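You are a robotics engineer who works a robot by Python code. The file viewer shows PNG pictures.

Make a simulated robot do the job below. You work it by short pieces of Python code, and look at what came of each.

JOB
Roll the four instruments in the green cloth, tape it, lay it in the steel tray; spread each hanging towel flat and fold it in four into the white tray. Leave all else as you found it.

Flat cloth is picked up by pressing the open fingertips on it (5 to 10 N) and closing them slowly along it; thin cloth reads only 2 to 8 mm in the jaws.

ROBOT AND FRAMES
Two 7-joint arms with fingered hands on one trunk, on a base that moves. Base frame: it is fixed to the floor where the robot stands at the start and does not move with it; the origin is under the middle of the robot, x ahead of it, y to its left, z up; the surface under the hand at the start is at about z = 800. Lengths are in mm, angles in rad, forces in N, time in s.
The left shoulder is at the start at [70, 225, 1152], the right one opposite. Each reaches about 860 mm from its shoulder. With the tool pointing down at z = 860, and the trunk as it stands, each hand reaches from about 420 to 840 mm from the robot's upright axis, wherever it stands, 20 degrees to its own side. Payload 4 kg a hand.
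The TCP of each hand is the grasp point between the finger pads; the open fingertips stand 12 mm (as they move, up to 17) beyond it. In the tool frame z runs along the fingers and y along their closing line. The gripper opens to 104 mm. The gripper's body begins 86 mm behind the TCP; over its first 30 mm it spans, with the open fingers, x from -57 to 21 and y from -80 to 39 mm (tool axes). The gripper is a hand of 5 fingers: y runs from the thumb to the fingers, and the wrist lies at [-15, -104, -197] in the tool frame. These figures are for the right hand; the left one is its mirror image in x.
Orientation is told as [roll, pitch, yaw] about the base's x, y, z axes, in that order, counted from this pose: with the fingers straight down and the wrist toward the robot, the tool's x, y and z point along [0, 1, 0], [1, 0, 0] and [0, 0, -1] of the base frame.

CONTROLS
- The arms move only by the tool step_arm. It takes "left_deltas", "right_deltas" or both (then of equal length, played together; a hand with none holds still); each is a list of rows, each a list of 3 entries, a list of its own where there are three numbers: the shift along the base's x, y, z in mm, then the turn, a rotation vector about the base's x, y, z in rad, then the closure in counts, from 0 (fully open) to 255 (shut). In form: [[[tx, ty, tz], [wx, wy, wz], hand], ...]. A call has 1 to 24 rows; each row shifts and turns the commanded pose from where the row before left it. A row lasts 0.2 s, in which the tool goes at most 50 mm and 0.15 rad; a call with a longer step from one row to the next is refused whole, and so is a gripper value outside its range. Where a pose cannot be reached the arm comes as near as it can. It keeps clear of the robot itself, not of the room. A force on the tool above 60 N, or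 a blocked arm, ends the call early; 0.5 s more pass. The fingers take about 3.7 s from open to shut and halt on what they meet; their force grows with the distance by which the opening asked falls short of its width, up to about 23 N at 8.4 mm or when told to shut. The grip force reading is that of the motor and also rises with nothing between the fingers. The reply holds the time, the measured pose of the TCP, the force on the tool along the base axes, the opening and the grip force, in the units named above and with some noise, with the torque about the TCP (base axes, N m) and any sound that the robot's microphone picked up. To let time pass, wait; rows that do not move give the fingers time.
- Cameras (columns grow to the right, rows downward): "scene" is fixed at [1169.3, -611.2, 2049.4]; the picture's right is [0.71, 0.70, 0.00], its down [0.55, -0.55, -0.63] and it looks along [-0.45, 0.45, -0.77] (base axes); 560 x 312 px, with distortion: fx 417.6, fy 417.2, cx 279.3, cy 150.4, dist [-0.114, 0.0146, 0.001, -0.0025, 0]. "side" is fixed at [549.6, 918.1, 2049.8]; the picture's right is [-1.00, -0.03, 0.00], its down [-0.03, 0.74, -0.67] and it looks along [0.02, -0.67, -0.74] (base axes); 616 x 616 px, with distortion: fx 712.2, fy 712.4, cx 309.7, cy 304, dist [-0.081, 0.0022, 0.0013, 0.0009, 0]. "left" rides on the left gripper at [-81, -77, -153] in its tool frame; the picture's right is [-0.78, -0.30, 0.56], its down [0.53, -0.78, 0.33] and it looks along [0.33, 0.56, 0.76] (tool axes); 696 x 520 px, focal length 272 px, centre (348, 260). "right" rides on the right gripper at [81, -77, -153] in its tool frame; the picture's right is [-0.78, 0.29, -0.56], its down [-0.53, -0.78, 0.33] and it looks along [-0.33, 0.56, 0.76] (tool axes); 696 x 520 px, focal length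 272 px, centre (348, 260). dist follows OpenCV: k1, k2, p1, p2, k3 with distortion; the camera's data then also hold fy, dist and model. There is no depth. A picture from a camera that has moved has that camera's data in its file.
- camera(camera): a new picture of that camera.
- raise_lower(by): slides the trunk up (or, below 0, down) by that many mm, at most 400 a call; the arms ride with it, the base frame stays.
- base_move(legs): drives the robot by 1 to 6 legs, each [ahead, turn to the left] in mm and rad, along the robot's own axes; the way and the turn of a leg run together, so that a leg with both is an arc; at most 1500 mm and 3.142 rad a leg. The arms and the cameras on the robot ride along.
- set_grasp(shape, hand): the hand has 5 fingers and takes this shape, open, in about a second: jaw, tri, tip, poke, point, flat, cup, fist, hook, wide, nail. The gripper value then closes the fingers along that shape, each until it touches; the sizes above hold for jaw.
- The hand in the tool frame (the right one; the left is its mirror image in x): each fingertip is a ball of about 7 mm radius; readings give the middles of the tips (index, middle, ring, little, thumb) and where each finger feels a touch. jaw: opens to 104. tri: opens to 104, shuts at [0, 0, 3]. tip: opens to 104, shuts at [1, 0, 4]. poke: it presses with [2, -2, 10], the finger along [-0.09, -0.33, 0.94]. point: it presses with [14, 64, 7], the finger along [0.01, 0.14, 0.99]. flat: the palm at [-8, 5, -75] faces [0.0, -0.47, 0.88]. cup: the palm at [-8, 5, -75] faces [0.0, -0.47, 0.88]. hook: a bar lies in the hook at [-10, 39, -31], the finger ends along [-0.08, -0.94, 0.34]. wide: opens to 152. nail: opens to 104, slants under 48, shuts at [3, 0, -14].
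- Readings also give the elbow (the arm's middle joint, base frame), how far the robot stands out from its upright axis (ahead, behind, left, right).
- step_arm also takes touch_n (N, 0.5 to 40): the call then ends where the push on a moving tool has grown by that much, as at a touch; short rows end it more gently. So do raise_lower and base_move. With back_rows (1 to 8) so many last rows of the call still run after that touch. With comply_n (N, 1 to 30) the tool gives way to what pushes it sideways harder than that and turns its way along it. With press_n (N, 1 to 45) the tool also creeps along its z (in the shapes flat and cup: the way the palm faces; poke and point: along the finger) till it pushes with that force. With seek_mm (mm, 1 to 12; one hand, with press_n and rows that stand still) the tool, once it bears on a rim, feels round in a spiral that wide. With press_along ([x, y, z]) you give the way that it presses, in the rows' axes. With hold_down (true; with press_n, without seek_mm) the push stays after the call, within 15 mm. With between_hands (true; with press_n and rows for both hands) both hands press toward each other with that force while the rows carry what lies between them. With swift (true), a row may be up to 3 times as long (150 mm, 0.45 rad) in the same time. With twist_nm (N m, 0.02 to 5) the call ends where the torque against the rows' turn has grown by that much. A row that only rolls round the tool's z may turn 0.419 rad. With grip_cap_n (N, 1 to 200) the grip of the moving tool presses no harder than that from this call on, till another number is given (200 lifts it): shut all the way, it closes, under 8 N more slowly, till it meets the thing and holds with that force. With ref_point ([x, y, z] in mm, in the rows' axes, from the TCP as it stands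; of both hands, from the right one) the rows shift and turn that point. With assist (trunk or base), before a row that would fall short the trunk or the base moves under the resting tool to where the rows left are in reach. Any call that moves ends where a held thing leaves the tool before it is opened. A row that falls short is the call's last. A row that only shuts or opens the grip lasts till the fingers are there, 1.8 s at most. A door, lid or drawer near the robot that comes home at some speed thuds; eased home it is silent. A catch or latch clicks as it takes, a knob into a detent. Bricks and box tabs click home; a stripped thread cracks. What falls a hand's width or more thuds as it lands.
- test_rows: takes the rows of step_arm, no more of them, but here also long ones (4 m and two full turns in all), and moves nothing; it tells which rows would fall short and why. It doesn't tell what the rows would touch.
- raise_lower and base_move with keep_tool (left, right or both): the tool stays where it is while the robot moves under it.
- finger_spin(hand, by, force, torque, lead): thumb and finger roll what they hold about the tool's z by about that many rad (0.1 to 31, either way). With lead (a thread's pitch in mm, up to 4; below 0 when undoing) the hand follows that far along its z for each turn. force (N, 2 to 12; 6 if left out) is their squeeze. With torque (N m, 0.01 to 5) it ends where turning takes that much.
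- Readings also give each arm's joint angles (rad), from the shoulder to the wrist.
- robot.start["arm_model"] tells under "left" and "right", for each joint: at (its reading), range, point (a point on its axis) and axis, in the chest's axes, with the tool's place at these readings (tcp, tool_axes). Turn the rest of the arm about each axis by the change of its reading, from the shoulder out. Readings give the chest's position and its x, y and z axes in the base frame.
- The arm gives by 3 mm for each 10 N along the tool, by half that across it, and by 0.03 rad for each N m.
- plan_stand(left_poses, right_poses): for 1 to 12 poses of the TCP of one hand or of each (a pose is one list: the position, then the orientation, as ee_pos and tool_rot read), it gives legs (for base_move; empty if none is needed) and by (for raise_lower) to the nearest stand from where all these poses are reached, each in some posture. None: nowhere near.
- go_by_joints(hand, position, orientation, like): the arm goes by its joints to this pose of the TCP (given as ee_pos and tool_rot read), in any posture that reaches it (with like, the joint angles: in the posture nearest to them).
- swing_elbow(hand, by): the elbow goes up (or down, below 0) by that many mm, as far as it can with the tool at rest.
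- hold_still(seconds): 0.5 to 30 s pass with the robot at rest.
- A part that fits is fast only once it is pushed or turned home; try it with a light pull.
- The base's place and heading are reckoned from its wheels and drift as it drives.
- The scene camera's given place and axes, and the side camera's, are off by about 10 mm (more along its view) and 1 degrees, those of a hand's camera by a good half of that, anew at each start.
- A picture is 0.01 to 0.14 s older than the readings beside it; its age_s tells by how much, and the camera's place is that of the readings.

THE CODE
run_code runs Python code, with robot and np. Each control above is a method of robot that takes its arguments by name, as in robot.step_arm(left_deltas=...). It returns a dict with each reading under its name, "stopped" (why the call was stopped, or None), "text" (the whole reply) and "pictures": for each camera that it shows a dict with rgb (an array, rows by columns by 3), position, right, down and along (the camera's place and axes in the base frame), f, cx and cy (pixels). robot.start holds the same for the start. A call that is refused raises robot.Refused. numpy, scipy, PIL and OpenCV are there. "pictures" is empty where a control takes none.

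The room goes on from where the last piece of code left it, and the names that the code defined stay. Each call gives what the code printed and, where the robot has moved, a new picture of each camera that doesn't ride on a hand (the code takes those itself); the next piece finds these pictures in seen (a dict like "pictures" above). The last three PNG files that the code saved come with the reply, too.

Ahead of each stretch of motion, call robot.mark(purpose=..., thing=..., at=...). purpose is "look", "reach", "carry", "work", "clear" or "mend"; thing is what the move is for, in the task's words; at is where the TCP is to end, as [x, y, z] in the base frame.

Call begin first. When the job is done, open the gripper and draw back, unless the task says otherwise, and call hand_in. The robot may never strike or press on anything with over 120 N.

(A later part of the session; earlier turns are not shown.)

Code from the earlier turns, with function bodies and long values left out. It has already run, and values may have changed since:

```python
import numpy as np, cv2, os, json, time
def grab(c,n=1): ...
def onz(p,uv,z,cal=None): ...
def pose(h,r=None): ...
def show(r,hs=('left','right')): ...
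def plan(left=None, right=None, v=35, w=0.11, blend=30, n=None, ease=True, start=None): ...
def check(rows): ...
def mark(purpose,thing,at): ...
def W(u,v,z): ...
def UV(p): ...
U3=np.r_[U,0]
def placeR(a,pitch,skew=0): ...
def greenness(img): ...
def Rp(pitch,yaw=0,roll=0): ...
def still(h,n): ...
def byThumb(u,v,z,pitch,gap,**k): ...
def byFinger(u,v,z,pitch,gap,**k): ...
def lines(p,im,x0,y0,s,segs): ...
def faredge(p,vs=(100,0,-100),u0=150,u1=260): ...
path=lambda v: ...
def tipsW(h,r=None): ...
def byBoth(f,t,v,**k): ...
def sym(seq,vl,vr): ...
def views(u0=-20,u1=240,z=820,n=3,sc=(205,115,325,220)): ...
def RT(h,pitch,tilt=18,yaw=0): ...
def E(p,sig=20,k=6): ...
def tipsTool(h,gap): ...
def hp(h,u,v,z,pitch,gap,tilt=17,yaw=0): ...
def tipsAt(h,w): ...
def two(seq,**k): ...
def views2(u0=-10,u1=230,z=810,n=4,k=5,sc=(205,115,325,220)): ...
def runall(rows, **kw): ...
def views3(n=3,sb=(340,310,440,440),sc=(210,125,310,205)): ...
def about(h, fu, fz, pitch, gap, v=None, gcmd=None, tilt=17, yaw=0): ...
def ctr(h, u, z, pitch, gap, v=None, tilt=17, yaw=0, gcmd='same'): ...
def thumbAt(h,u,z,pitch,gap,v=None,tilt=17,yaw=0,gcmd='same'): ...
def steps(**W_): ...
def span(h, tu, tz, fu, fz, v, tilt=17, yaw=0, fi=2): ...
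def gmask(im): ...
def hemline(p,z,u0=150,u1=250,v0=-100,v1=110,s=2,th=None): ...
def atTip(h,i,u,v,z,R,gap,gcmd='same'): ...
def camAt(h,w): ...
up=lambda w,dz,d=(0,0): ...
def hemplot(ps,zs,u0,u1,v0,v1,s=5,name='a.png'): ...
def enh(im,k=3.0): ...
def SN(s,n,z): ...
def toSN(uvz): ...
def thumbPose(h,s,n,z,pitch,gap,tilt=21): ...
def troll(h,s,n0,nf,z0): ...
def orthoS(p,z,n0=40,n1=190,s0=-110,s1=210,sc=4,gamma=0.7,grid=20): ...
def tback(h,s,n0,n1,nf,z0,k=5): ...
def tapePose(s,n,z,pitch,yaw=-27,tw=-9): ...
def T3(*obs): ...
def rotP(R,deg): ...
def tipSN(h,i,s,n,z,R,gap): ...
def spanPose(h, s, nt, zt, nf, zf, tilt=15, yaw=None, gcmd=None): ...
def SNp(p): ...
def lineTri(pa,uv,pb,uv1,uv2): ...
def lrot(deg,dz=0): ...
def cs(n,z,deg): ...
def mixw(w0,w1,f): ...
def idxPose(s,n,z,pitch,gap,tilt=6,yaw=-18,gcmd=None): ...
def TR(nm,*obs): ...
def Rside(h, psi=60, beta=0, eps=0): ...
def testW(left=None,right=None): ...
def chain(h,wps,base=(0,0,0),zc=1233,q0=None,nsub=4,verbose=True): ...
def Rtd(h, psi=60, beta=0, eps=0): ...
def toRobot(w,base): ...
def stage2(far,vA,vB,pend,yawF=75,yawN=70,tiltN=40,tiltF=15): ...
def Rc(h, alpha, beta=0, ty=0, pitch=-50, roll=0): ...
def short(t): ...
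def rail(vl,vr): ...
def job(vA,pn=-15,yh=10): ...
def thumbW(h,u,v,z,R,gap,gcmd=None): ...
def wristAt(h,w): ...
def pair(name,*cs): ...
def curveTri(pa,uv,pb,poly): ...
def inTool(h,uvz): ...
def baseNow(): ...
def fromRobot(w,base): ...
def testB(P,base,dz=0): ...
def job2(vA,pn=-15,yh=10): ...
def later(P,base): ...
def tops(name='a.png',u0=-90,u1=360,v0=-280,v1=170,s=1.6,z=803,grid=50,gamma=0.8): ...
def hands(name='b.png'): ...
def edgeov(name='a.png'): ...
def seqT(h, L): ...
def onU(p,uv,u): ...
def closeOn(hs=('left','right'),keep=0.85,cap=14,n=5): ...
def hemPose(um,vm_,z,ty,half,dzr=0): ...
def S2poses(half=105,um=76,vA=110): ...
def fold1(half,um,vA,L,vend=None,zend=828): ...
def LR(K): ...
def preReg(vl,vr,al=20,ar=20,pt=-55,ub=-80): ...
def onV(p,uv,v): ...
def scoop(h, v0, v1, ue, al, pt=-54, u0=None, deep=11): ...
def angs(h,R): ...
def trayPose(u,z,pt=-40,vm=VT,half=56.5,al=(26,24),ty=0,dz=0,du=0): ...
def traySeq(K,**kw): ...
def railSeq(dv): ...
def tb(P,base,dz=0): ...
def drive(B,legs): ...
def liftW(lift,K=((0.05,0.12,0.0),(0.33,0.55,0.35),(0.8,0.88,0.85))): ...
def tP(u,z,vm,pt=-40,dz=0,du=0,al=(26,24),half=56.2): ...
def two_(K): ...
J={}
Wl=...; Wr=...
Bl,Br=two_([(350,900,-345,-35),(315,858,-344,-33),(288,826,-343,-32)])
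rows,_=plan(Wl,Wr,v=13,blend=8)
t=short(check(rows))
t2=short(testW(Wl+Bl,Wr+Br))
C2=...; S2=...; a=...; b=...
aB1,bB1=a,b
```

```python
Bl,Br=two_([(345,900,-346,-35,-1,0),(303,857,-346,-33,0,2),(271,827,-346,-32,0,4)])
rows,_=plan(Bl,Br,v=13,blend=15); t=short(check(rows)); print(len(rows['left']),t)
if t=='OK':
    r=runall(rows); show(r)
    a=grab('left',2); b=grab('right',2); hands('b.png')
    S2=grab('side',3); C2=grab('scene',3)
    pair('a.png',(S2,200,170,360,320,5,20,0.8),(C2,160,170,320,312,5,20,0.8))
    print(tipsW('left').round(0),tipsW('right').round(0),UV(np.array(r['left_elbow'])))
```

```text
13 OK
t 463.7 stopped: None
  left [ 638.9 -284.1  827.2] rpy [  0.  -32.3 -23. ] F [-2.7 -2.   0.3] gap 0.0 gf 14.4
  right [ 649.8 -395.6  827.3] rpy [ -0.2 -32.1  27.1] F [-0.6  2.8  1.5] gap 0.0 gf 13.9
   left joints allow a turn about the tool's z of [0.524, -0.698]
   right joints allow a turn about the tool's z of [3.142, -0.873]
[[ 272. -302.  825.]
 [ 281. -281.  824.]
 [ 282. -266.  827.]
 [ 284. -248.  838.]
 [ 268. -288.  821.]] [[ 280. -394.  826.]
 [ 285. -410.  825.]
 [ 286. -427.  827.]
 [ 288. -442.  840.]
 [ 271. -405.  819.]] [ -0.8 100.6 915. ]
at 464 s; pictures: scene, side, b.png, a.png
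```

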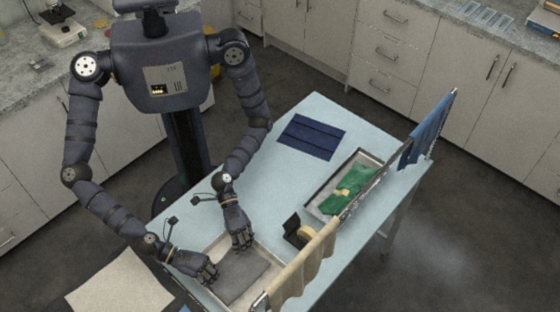

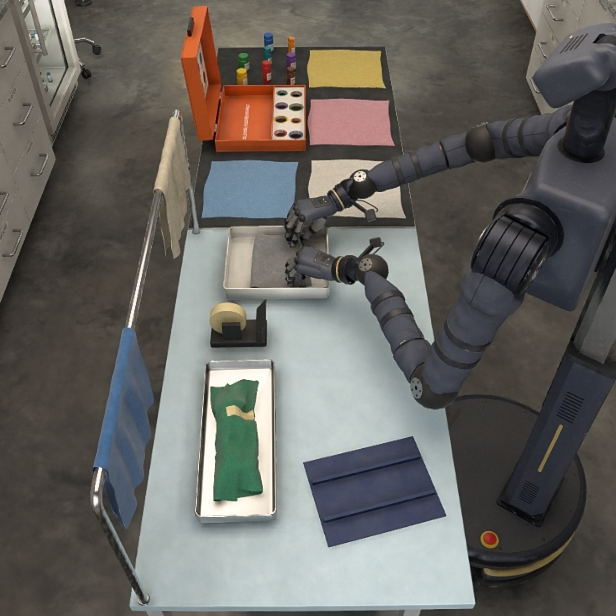

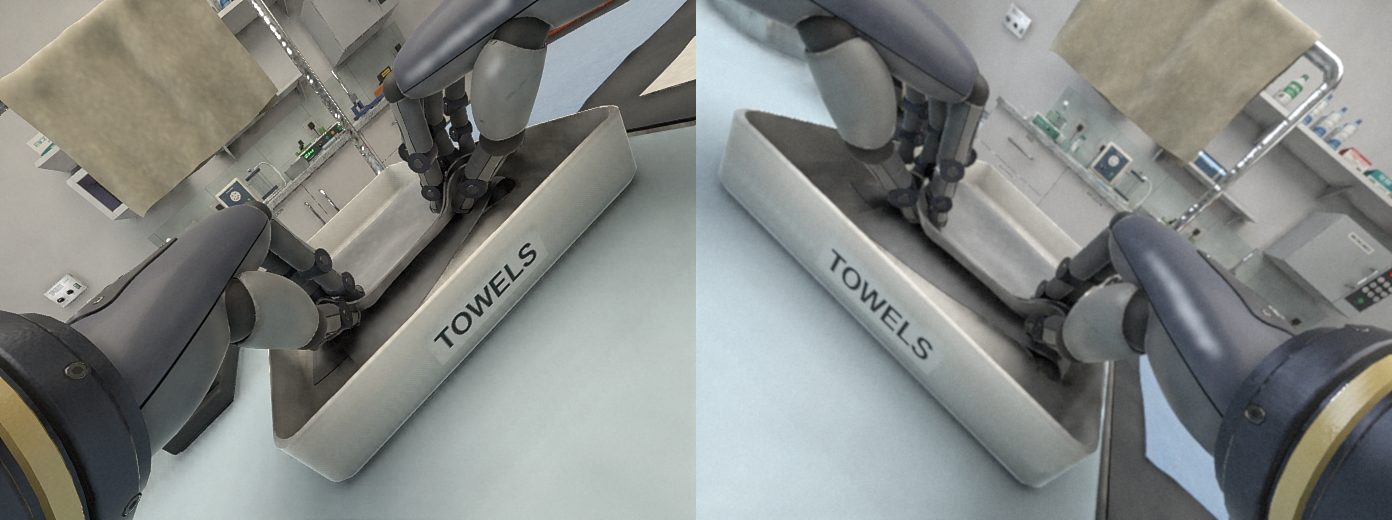

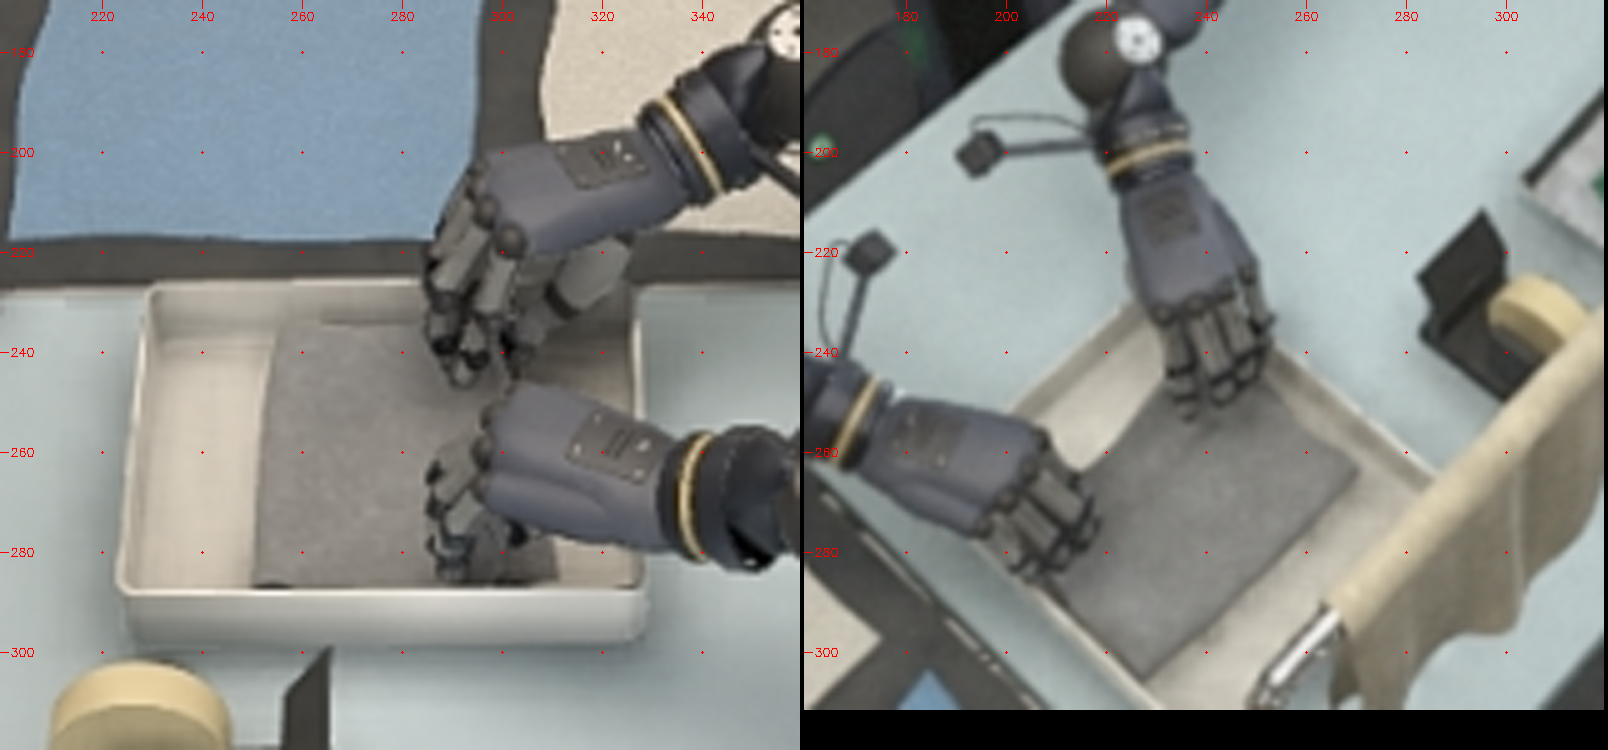

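```python
aB2=grab('left',4); bB2=grab('right',4)
pair('a.png',(aB2,0,0,320,240,3,20,0.8),(bB2,340,0,660,240,3,20,0.8))
pair('b.png',(aB1,20,0,380,280,2.6,20,0.8),(bB1,260,0,600,280,2.6,20,0.8))
S2=grab('side',5); C2=grab('scene',5)
pair('c.png',(S2,140,100,210,270,6,10,0.8),(C2,240,200,360,312,8,10,0.8))
```

```text
at 464 s; pictures: a.png, b.png, c.png
```

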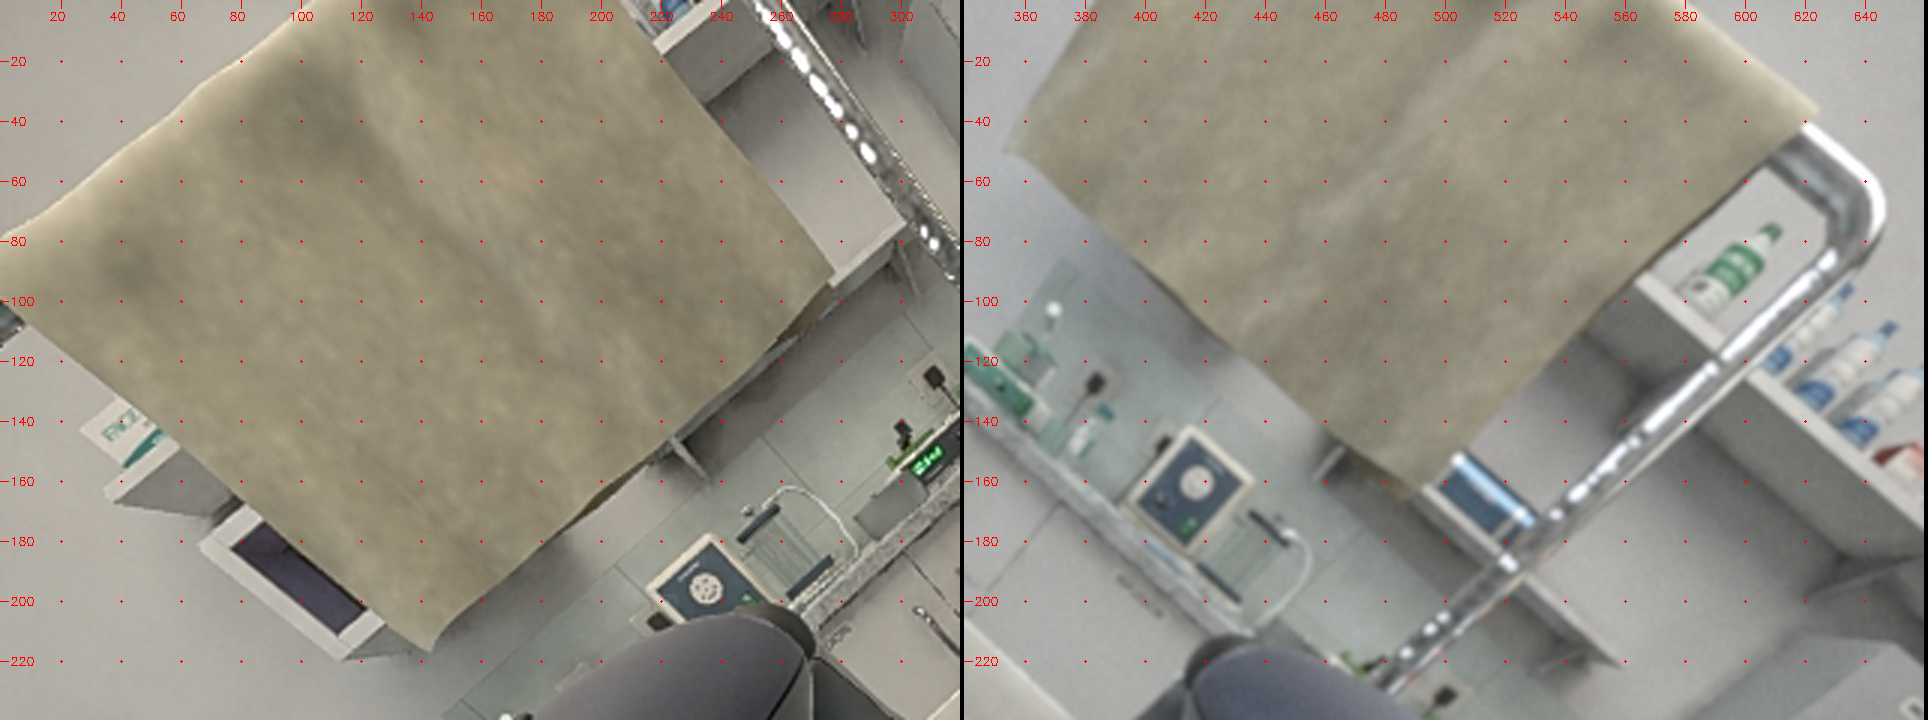

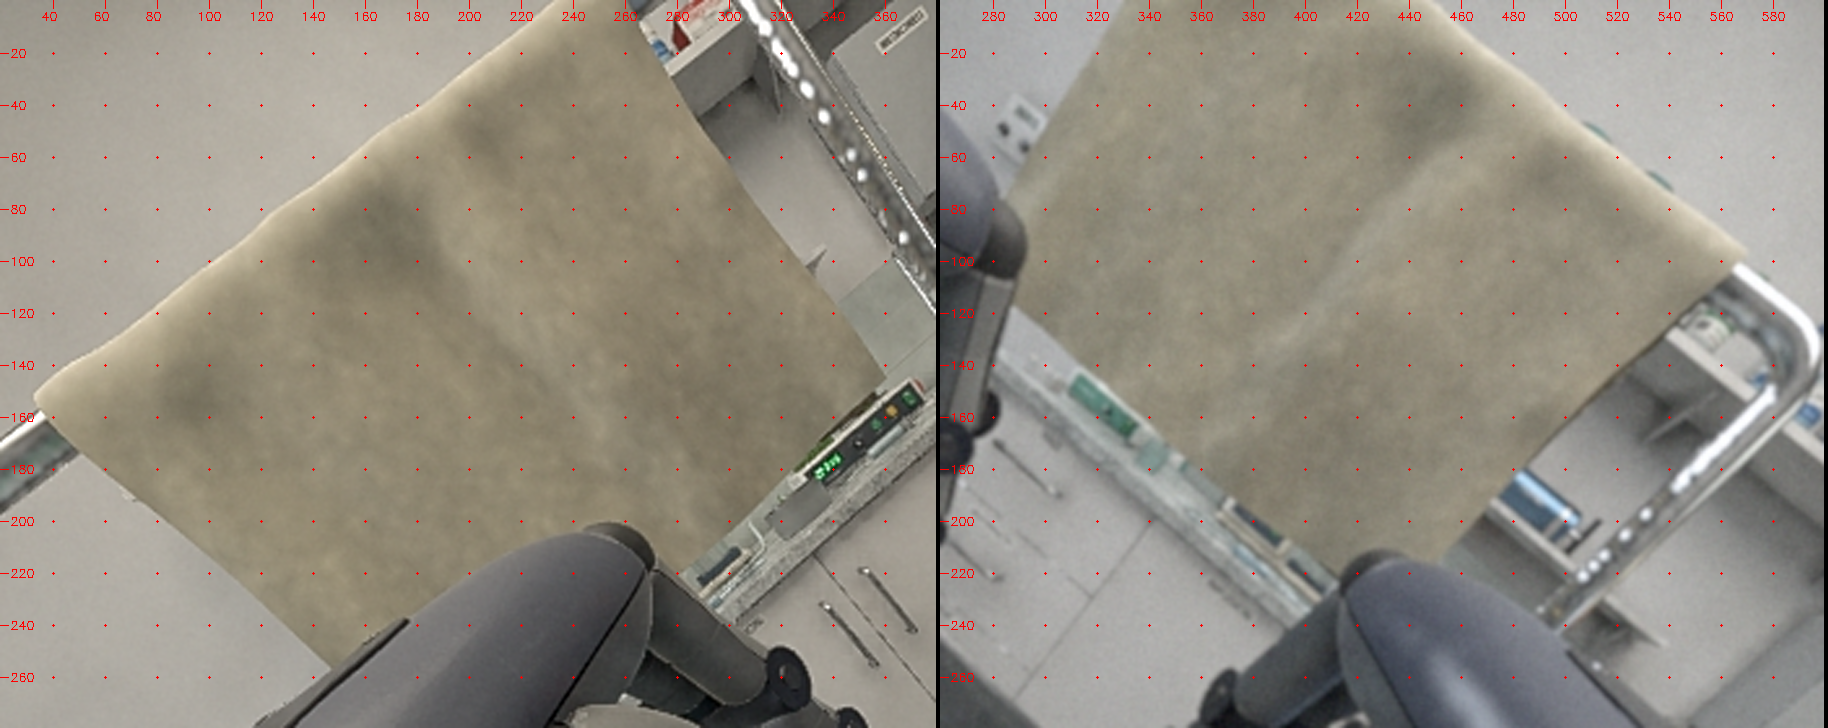

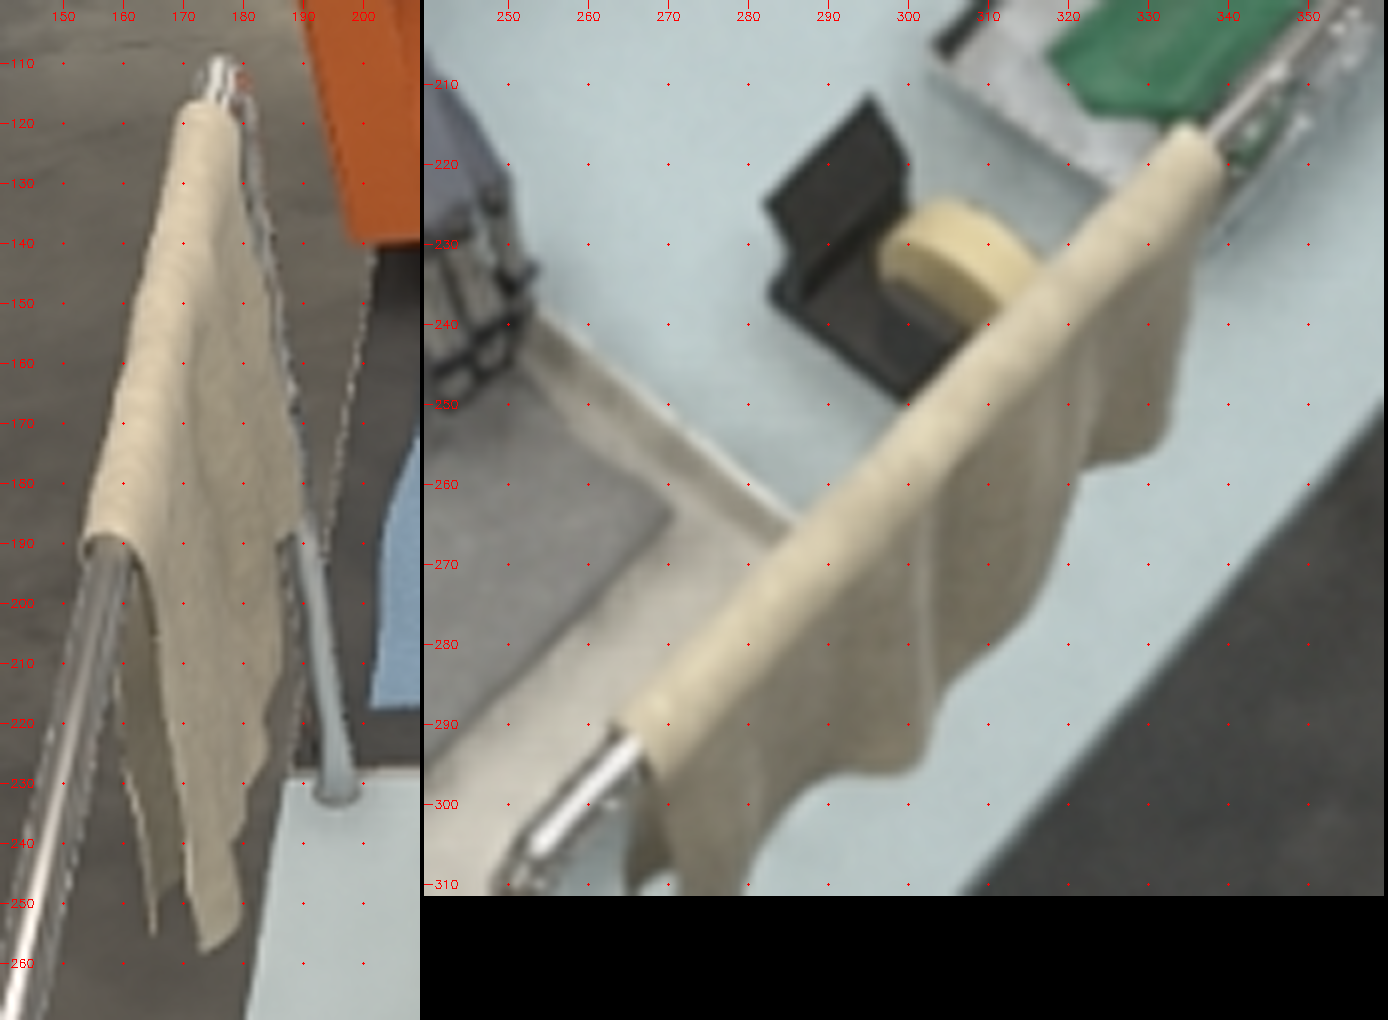

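```python
TR('near L hands',(aB2,(142.5,217)),(bB2,(353,50)))
TR('near L all',(aB2,(142.5,217)),(bB2,(353,50)),(S2,(173,258.5)))
TR('near R hands',(aB2,(277.5,90)),(aB1,(360,145)),(bB2,(492,158)))
TR('near R all',(aB2,(277.5,90)),(aB1,(360,145)),(bB2,(492,158)),(S2,(189,188)),(C2,(265.5,313)))
TR('near R a+S',(aB2,(277.5,90)),(aB1,(360,145)),(S2,(189,188)))
TR('far R',(aB2,(277,97)),(bB2,(486,167)))
TR('far R',(aB2,(277,97)),(aB1,(357,152)),(bB2,(486,167)))
TR('top R',(aB1,(255,-8)),(bB2,(625,37)),(bB1,(570,98)),(C2,(263,290)))
nearL=[(162,192),(165.5,202),(168,222),(170.5,243),(173,258)]; farL=[(159,205),(160,222),(163,240),(165,255)]
for uv in [(40,128),(80,161),(110,188),(130,207)]: print('near L edge',curveTri(aB2,uv,S2,nearL))
nearR_C=[(266,296),(265,305),(265,312)]
for uv in [(215,8),(235,34),(255,59),(270,80)]: print('near R edge',curveTri(aB2,uv,bB2,[(620,40),(590,66),(565,90),(535,119),(505,148),(492,158)]),curveTri(aB2,uv,aB1,[(260,3),(285,42),(310,76),(335,112),(360,145)]))
print('far L by side at v -191',[onV(S2,uv,-188) for uv in farL])
TR('far L',(S2,(165,255)),(C2,(332.5,252)))
print('post',TR('post foot',(S2,(196,232)),(aB2,(386,172))))
```

```text
near L hands [ 519.1 -177.4  995.7] [-1.4 -1.3 -1.2  1.7]
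near L all [ 530.2 -172.9  997.6] [-2.  -0.5 -0.6  2.3  0.2 -0.5]
near R hands [ 496.3 -414.5 1001.7] [-3.1 -2.4  0.1 -0.6 -2.6  3.3]
near R all [ 517.8 -419.5 1003.7] [-2.3  0.1 -3.5 -0.3 -2.   6.5  2.  -5.4 -1.3 -2.1]
near R a+S [ 519.  -421.7 1000.6] [ 0.5  1.4 -0.7  1.   1.8 -5. ]
far R [ 533.3 -419.5 1000.3] [-0.6 -0.6 -0.5  0.7]
far R [ 524.1 -417.7  998.1] [-0.  -0.6 -0.3 -0.8 -1.5  0.5]
top R [ 524.3 -427.7 1179. ] [-5.7 -4.6 -2.5  3.8 -1.1  2.9 -1.8 -0.9]
near L edge (array([ 526. , -177.9, 1128.3]), 0.1)
near L edge (array([ 528.3, -177.8, 1082.8]), 0.1)
near L edge (array([ 530.2, -175.7, 1043.2]), 0.1)
near L edge (array([ 530.5, -173.5, 1013.5]), 0.0)
near R edge (array([ 501.1, -418.9, 1102.1]), 0.1) (array([ 535.7, -429.2, 1118.3]), 0.1)
near R edge (array([ 498.9, -417.9, 1070.6]), 0.3) (array([ 529.4, -427. , 1082.7]), 0.0)
near R edge (array([ 493.7, -416.8, 1037.3]), 0.1) (array([ 539.1, -430.3, 1051.5]), 0.1)
near R edge (array([ 489.6, -414.1, 1009.5]), 0.1) (array([ 519.5, -422.9, 1016.8]), 0.0)
far L by side at v -191 [array([ 541.7, -188. , 1131. ]), array([ 546.7, -188. , 1085.9]), array([ 548.1, -188. , 1035.8]), array([ 550.5, -188. ,  992.2])]
far L [ 546.7 -176.2 1003.8] [ 0.2 -0.1  0.3  0.1]
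post foot [ 533.8 -482.6  809.4] [ 0.6 -5.5 -0.2  3.4]
post [ 533.8 -482.6  809.4]
at 464 s; pictures: none, as the robot has not moved
```

```python
TR('disp blade R',(S2,(265.5,299.5)),(C2,(282,225)))
TR('disp blade L',(S2,(265,327)),(C2,(295,211)))
TR('roll top',(S2,(228,311)),(C2,(307,228)))
pair('a.png',(S2,200,290,280,355,10,10,0.8),(C2,270,200,340,265,10,10,0.8))
for psi,be,ep in [(60,0,15),(60,15,15),(50,0,15),(50,15,15),(50,20,20),(45,15,20),(60,20,25),(50,10,0)]:
    w=thumbW('left',545,-182,1018,Rtd('left',psi,be,ep),44)
    print(psi,be,ep,'tcp',UV(w[0]).round(0),'cam',camAt('left',w).round(0),'wrist',wristAt('left',w).round(0),'tips',tipsAt('left',w).round(0).tolist())
```

```text
disp blade R [ 339.9 -155.5  883.9] [-0.2  0.1 -0.3 -0.2]
disp blade L [337.4 -83.7 875.8] [ 0.5 -0.2  0.7  0.3]
roll top [ 416.3 -114.1  895. ] [ 1.1 -0.4  1.6  0.7]
60 0 15 tcp [ 527. -206. 1024.] cam [433. -88. 909.] wrist [409. -20. 990.] tips [[516.0, -233.0, 1026.0], [516.0, -229.0, 1042.0], [512.0, -224.0, 1058.0], [501.0, -215.0, 1071.0], [545.0, -182.0, 1018.0]]
60 15 15 tcp [ 530. -206. 1029.] cam [409. -88. 942.] wrist [ 406.  -20. 1026.] tips [[519.0, -233.0, 1033.0], [523.0, -229.0, 1048.0], [524.0, -224.0, 1065.0], [516.0, -215.0, 1080.0], [545.0, -182.0, 1018.0]]
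50 0 15 tcp [ 523. -202. 1023.] cam [456. -71. 904.] wrist [439.   1. 985.] tips [[508.0, -228.0, 1024.0], [508.0, -223.0, 1040.0], [504.0, -217.0, 1056.0], [494.0, -207.0, 1069.0], [545.0, -182.0, 1018.0]]
50 15 15 tcp [ 526. -202. 1029.] cam [429. -71. 931.] wrist [ 434.    1. 1013.] tips [[511.0, -228.0, 1033.0], [515.0, -223.0, 1049.0], [515.0, -217.0, 1065.0], [509.0, -207.0, 1080.0], [545.0, -182.0, 1018.0]]
50 20 20 tcp [ 527. -202. 1032.] cam [419. -82. 933.] wrist [ 429.   -3. 1008.] tips [[514.0, -227.0, 1040.0], [519.0, -221.0, 1055.0], [521.0, -214.0, 1070.0], [515.0, -203.0, 1085.0], [545.0, -182.0, 1018.0]]
45 15 20 tcp [ 524. -200. 1030.] cam [438. -75. 917.] wrist [445.   5. 991.] tips [[508.0, -224.0, 1037.0], [512.0, -218.0, 1052.0], [512.0, -211.0, 1068.0], [506.0, -198.0, 1081.0], [545.0, -182.0, 1018.0]]
60 20 25 tcp [ 532. -204. 1034.] cam [ 398. -109.  940.] wrist [ 398.  -27. 1012.] tips [[524.0, -231.0, 1043.0], [529.0, -224.0, 1057.0], [530.0, -216.0, 1073.0], [524.0, -206.0, 1087.0], [545.0, -182.0, 1018.0]]
50 10 0 tcp [ 524. -203. 1022.] cam [443. -46. 954.] wrist [ 444.    3. 1051.] tips [[507.0, -228.0, 1019.0], [510.0, -228.0, 1035.0], [510.0, -226.0, 1052.0], [502.0, -219.0, 1069.0], [545.0, -182.0, 1018.0]]
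at 464 s; pictures: a.png
```

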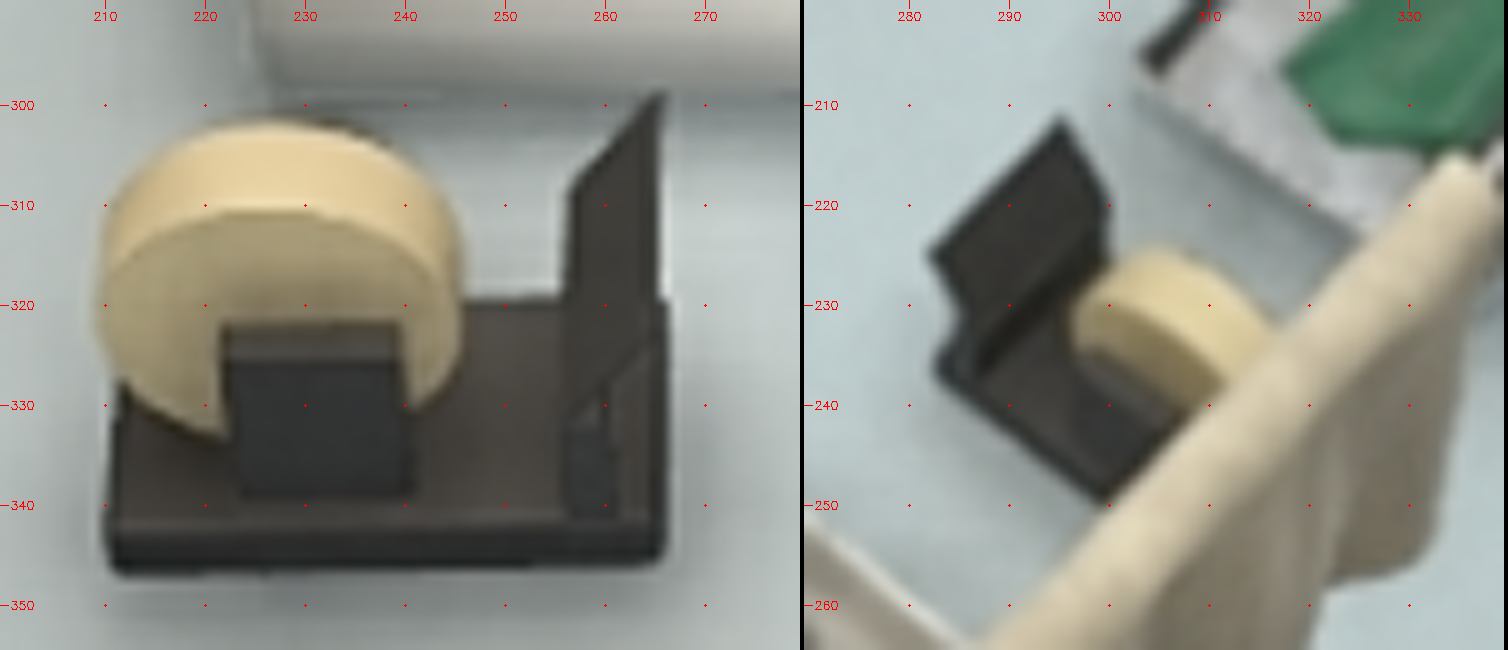

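```python
RLb=Rtd('left',52,14,15); RRb=Rtd('right',66,5,15)
def beigeSeq(RL=RLb,RR=RRb):
    L=[thumbW('left',478,-140,1050,RL,44),thumbW('left',539,-174,1046,RL,44),thumbW('left',548,-186,1016,RL,44),(W(534,-203,1024),RL,0),
       (W(455,-203,1075),Rtd('left',62,25,20),0),(W(420,-203,1172),Rtd('left',62,55,35),0),(W(415,-203,1290),Rc('left',45,0,0,-45),0)]
    R=[thumbW('right',465,-448,1054,RR,44),thumbW('right',530,-425,1050,RR,44),thumbW('right',541,-415,1020,RR,44),(W(530,-393,1026),RR,0),
       (W(455,-393,1078),Rtd('right',76,14,20),0),(W(420,-393,1172),Rtd('right',76,50,40),0),(W(415,-393,1290),Rc('right',45,0,0,-45),0)]
    return {'left':L,'right':R}
PB=beigeSeq()
B1=baseNow()
def relSeq():
    L=[(W(258,-289,834),Rc('left',26,0,0,-32),26),(W(238,-286,840),Rc('left',26,0,0,-32),30),(W(235,-285,900),Rc('left',28,0,0,-38),44)]
    R=[(W(262,-403,834),Rc('right',24,0,0,-32),26),(W(242,-406,840),Rc('right',24,0,0,-32),30),(W(235,-430,900),Rc('right',26,0,0,-38),44)]
    return L,R
Ll,Rl_=relSeq()
def tb2(pre,P,base):
    bn=baseNow()
    T={h:list(pre[h])+[fromRobot(toRobot(w,base),bn) for w in P[h]] for h in P}
    return short(testW(**T))
for s in (130,160,190):
  for hd in (-18,-12,-5):
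    B=drive(B1,[(s,hd-B1[2])]); print(s,np.array(B),'leg %.0f'%np.hypot(B[0]-369,B[1]+470),tb2({'left':Ll,'right':Rl_},PB,B))
```

```text
130 [ 203.3 -152.   -18. ] leg 359 OK
130 [ 205.7 -145.6  -12. ] leg 363 OK
130 [ 207.9 -138.    -5. ] leg 369 OK
160 [ 230.5 -164.6  -18. ] leg 335 OK
160 [ 233.4 -156.8  -12. ] leg 341 OK
160 [ 236.2 -147.4   -5. ] leg 349 OK
190 [ 257.6 -177.2  -18. ] leg 313 OK
190 [ 261.1 -167.9  -12. ] leg 321 OK
190 [ 264.4 -156.8   -5. ] leg 330 OK
at 464 s; pictures: scene, side
```

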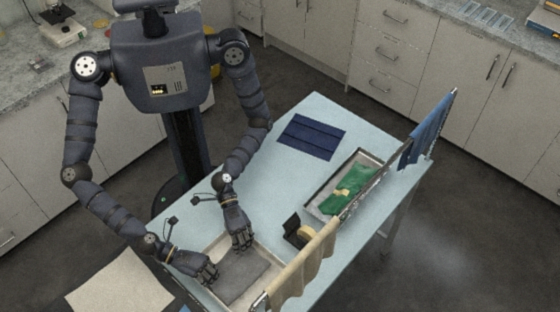

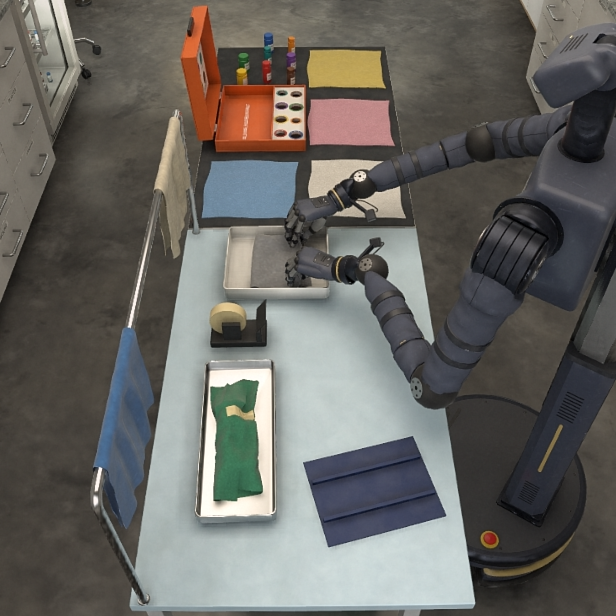

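```python
def release(back=24,up=7,g=26):
    out={}
    for h in ('left','right'):
        p,R=pose(h); y=R[:,1]; L=[]
        for i,f in enumerate((0.1,0.35,0.6,0.85,1.0)):
            L.append((p+np.array([0,0,1.])*y[2]*g/2*f-U3*2*f,R,g))
        q=L[-1][0]
        for f in (0.25,0.6,0.9,1.0): L.append((q-U3*back*f+np.array([0,0,up*f*f]),R,g))
        out[h]=L
    return out
Wq=release(); print(short(testW(**Wq)))
mark('clear','grey towel',Wq['right'][-1][0])
r=runall(steps(**Wq)); show(r); print(tipsW('left').round(0),tipsW('right').round(0))
a=grab('left',2); b=grab('right',2); hands('b.png')
S2=grab('side',3); C2=grab('scene',3)
pair('a.png',(S2,200,170,360,320,5,20,0.8),(C2,160,170,320,312,5,20,0.8))
```

```text
OK
t 466.6 stopped: None
  left [ 613.  -285.2  840.7] rpy [  0.1 -32.2 -23.1] F [-2.3  2.  -0.8] gap 27.2 gf 0.1
  right [ 624.1 -398.6  841.2] rpy [ -0.2 -32.2  27. ] F [-0.4 -1.4  3.1] gap 26.4 gf 0.1
   left joints allow a turn about the tool's z of [0.524, -0.698]
   right joints allow a turn about the tool's z of [3.491, -1.745]
[[ 258. -304.  848.]
 [ 266. -288.  847.]
 [ 272. -271.  851.]
 [ 274. -257.  863.]
 [ 230. -282.  827.]] [[ 264. -390.  849.]
 [ 271. -405.  849.]
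 [ 276. -422.  853.]
 [ 279. -437.  863.]
 [ 234. -410.  828.]]
at 467 s; pictures: scene, side, b.png, a.png
```

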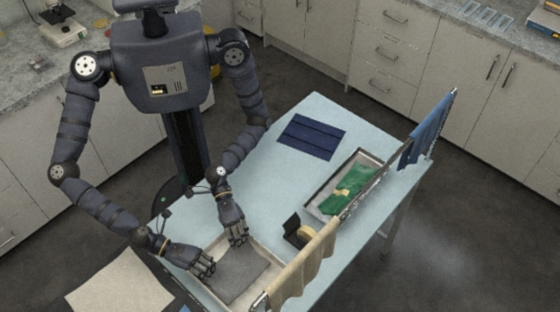

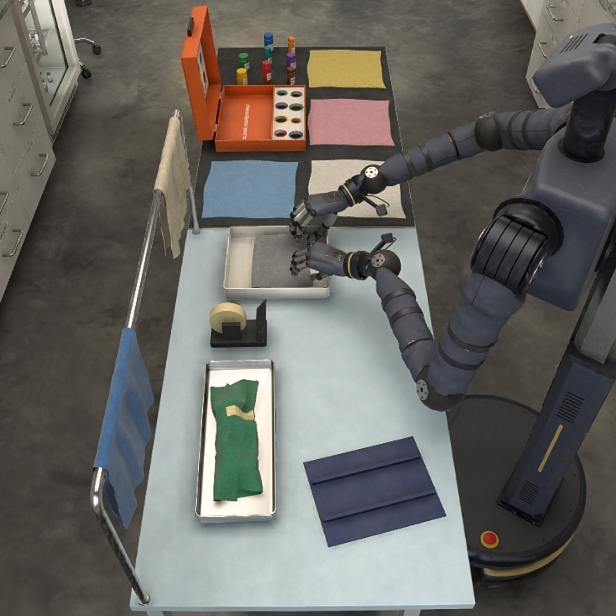

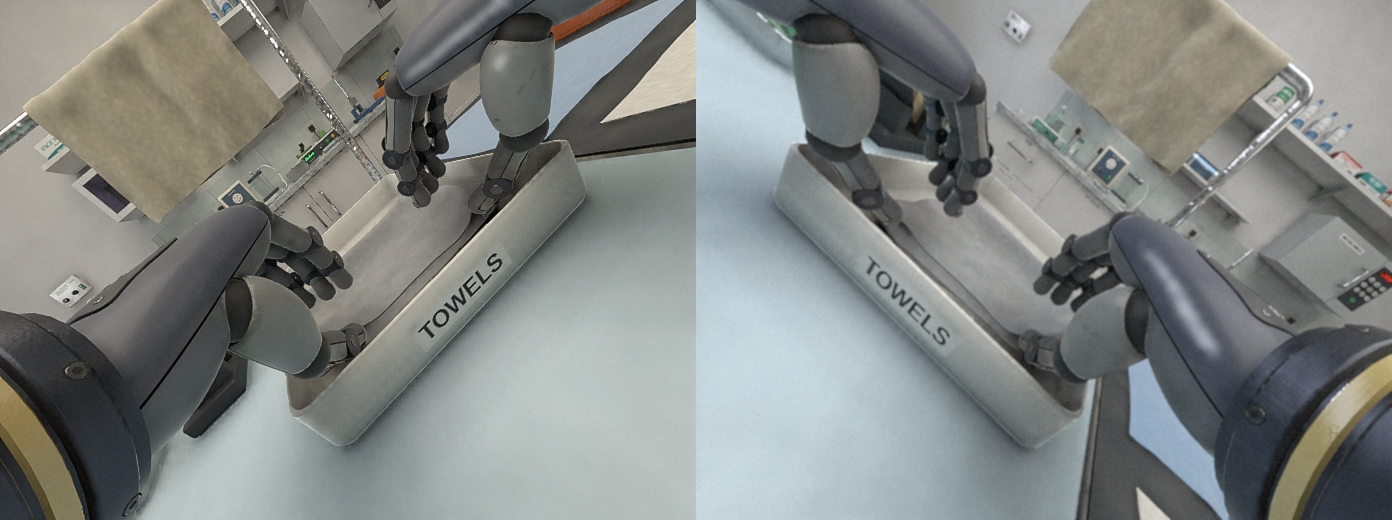

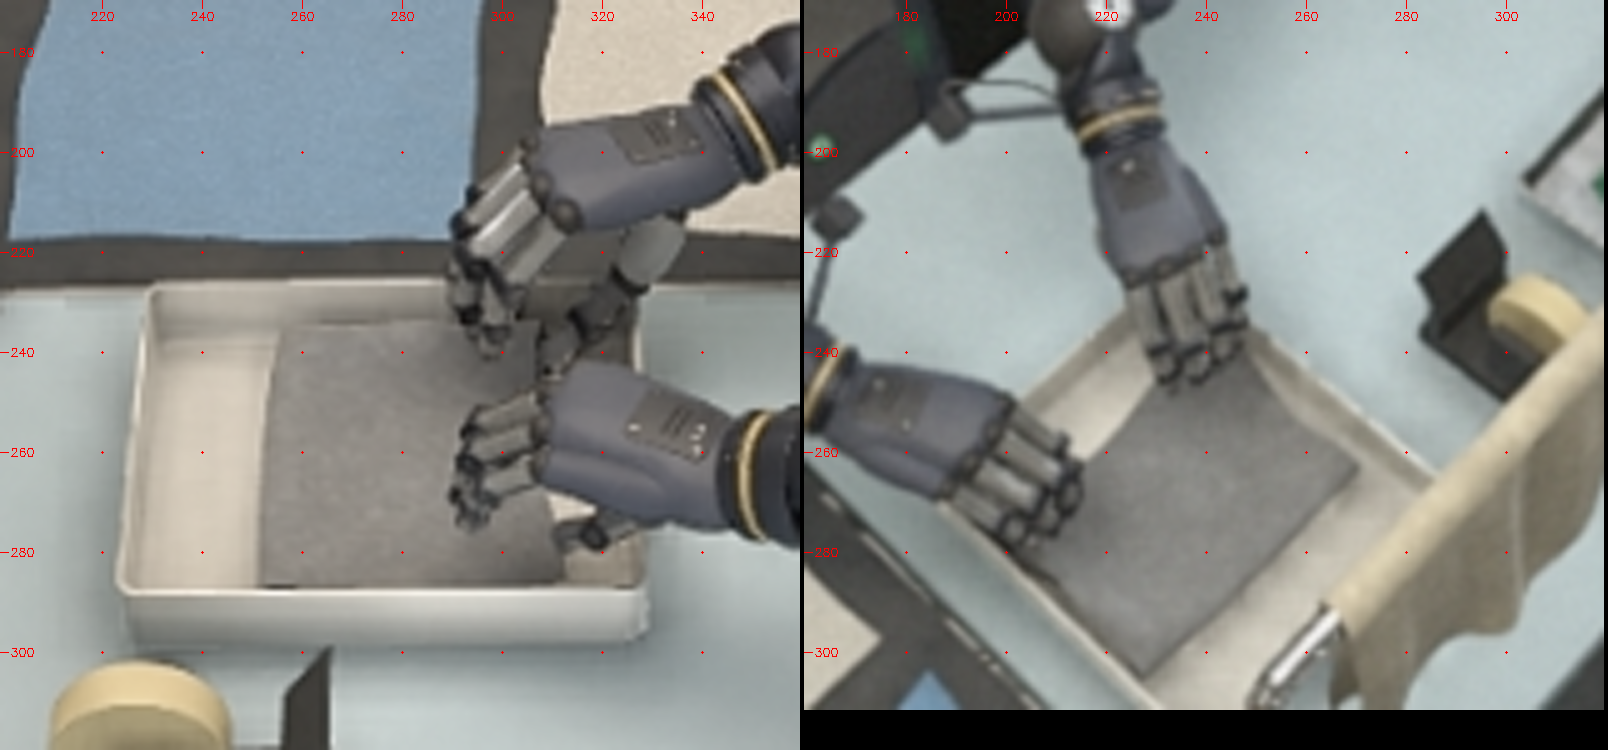

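```python
a=grab('left',4); b=grab('right',4)
pair('a.png',(a,440,160,540,270,8,10,0.6),(b,280,290,400,400,8,10,0.6))
pair('b.png',(b,140,170,240,280,8,10,0.6),(a,300,290,420,400,8,10,0.6))
```

```text
at 467 s; pictures: a.png, b.png
```

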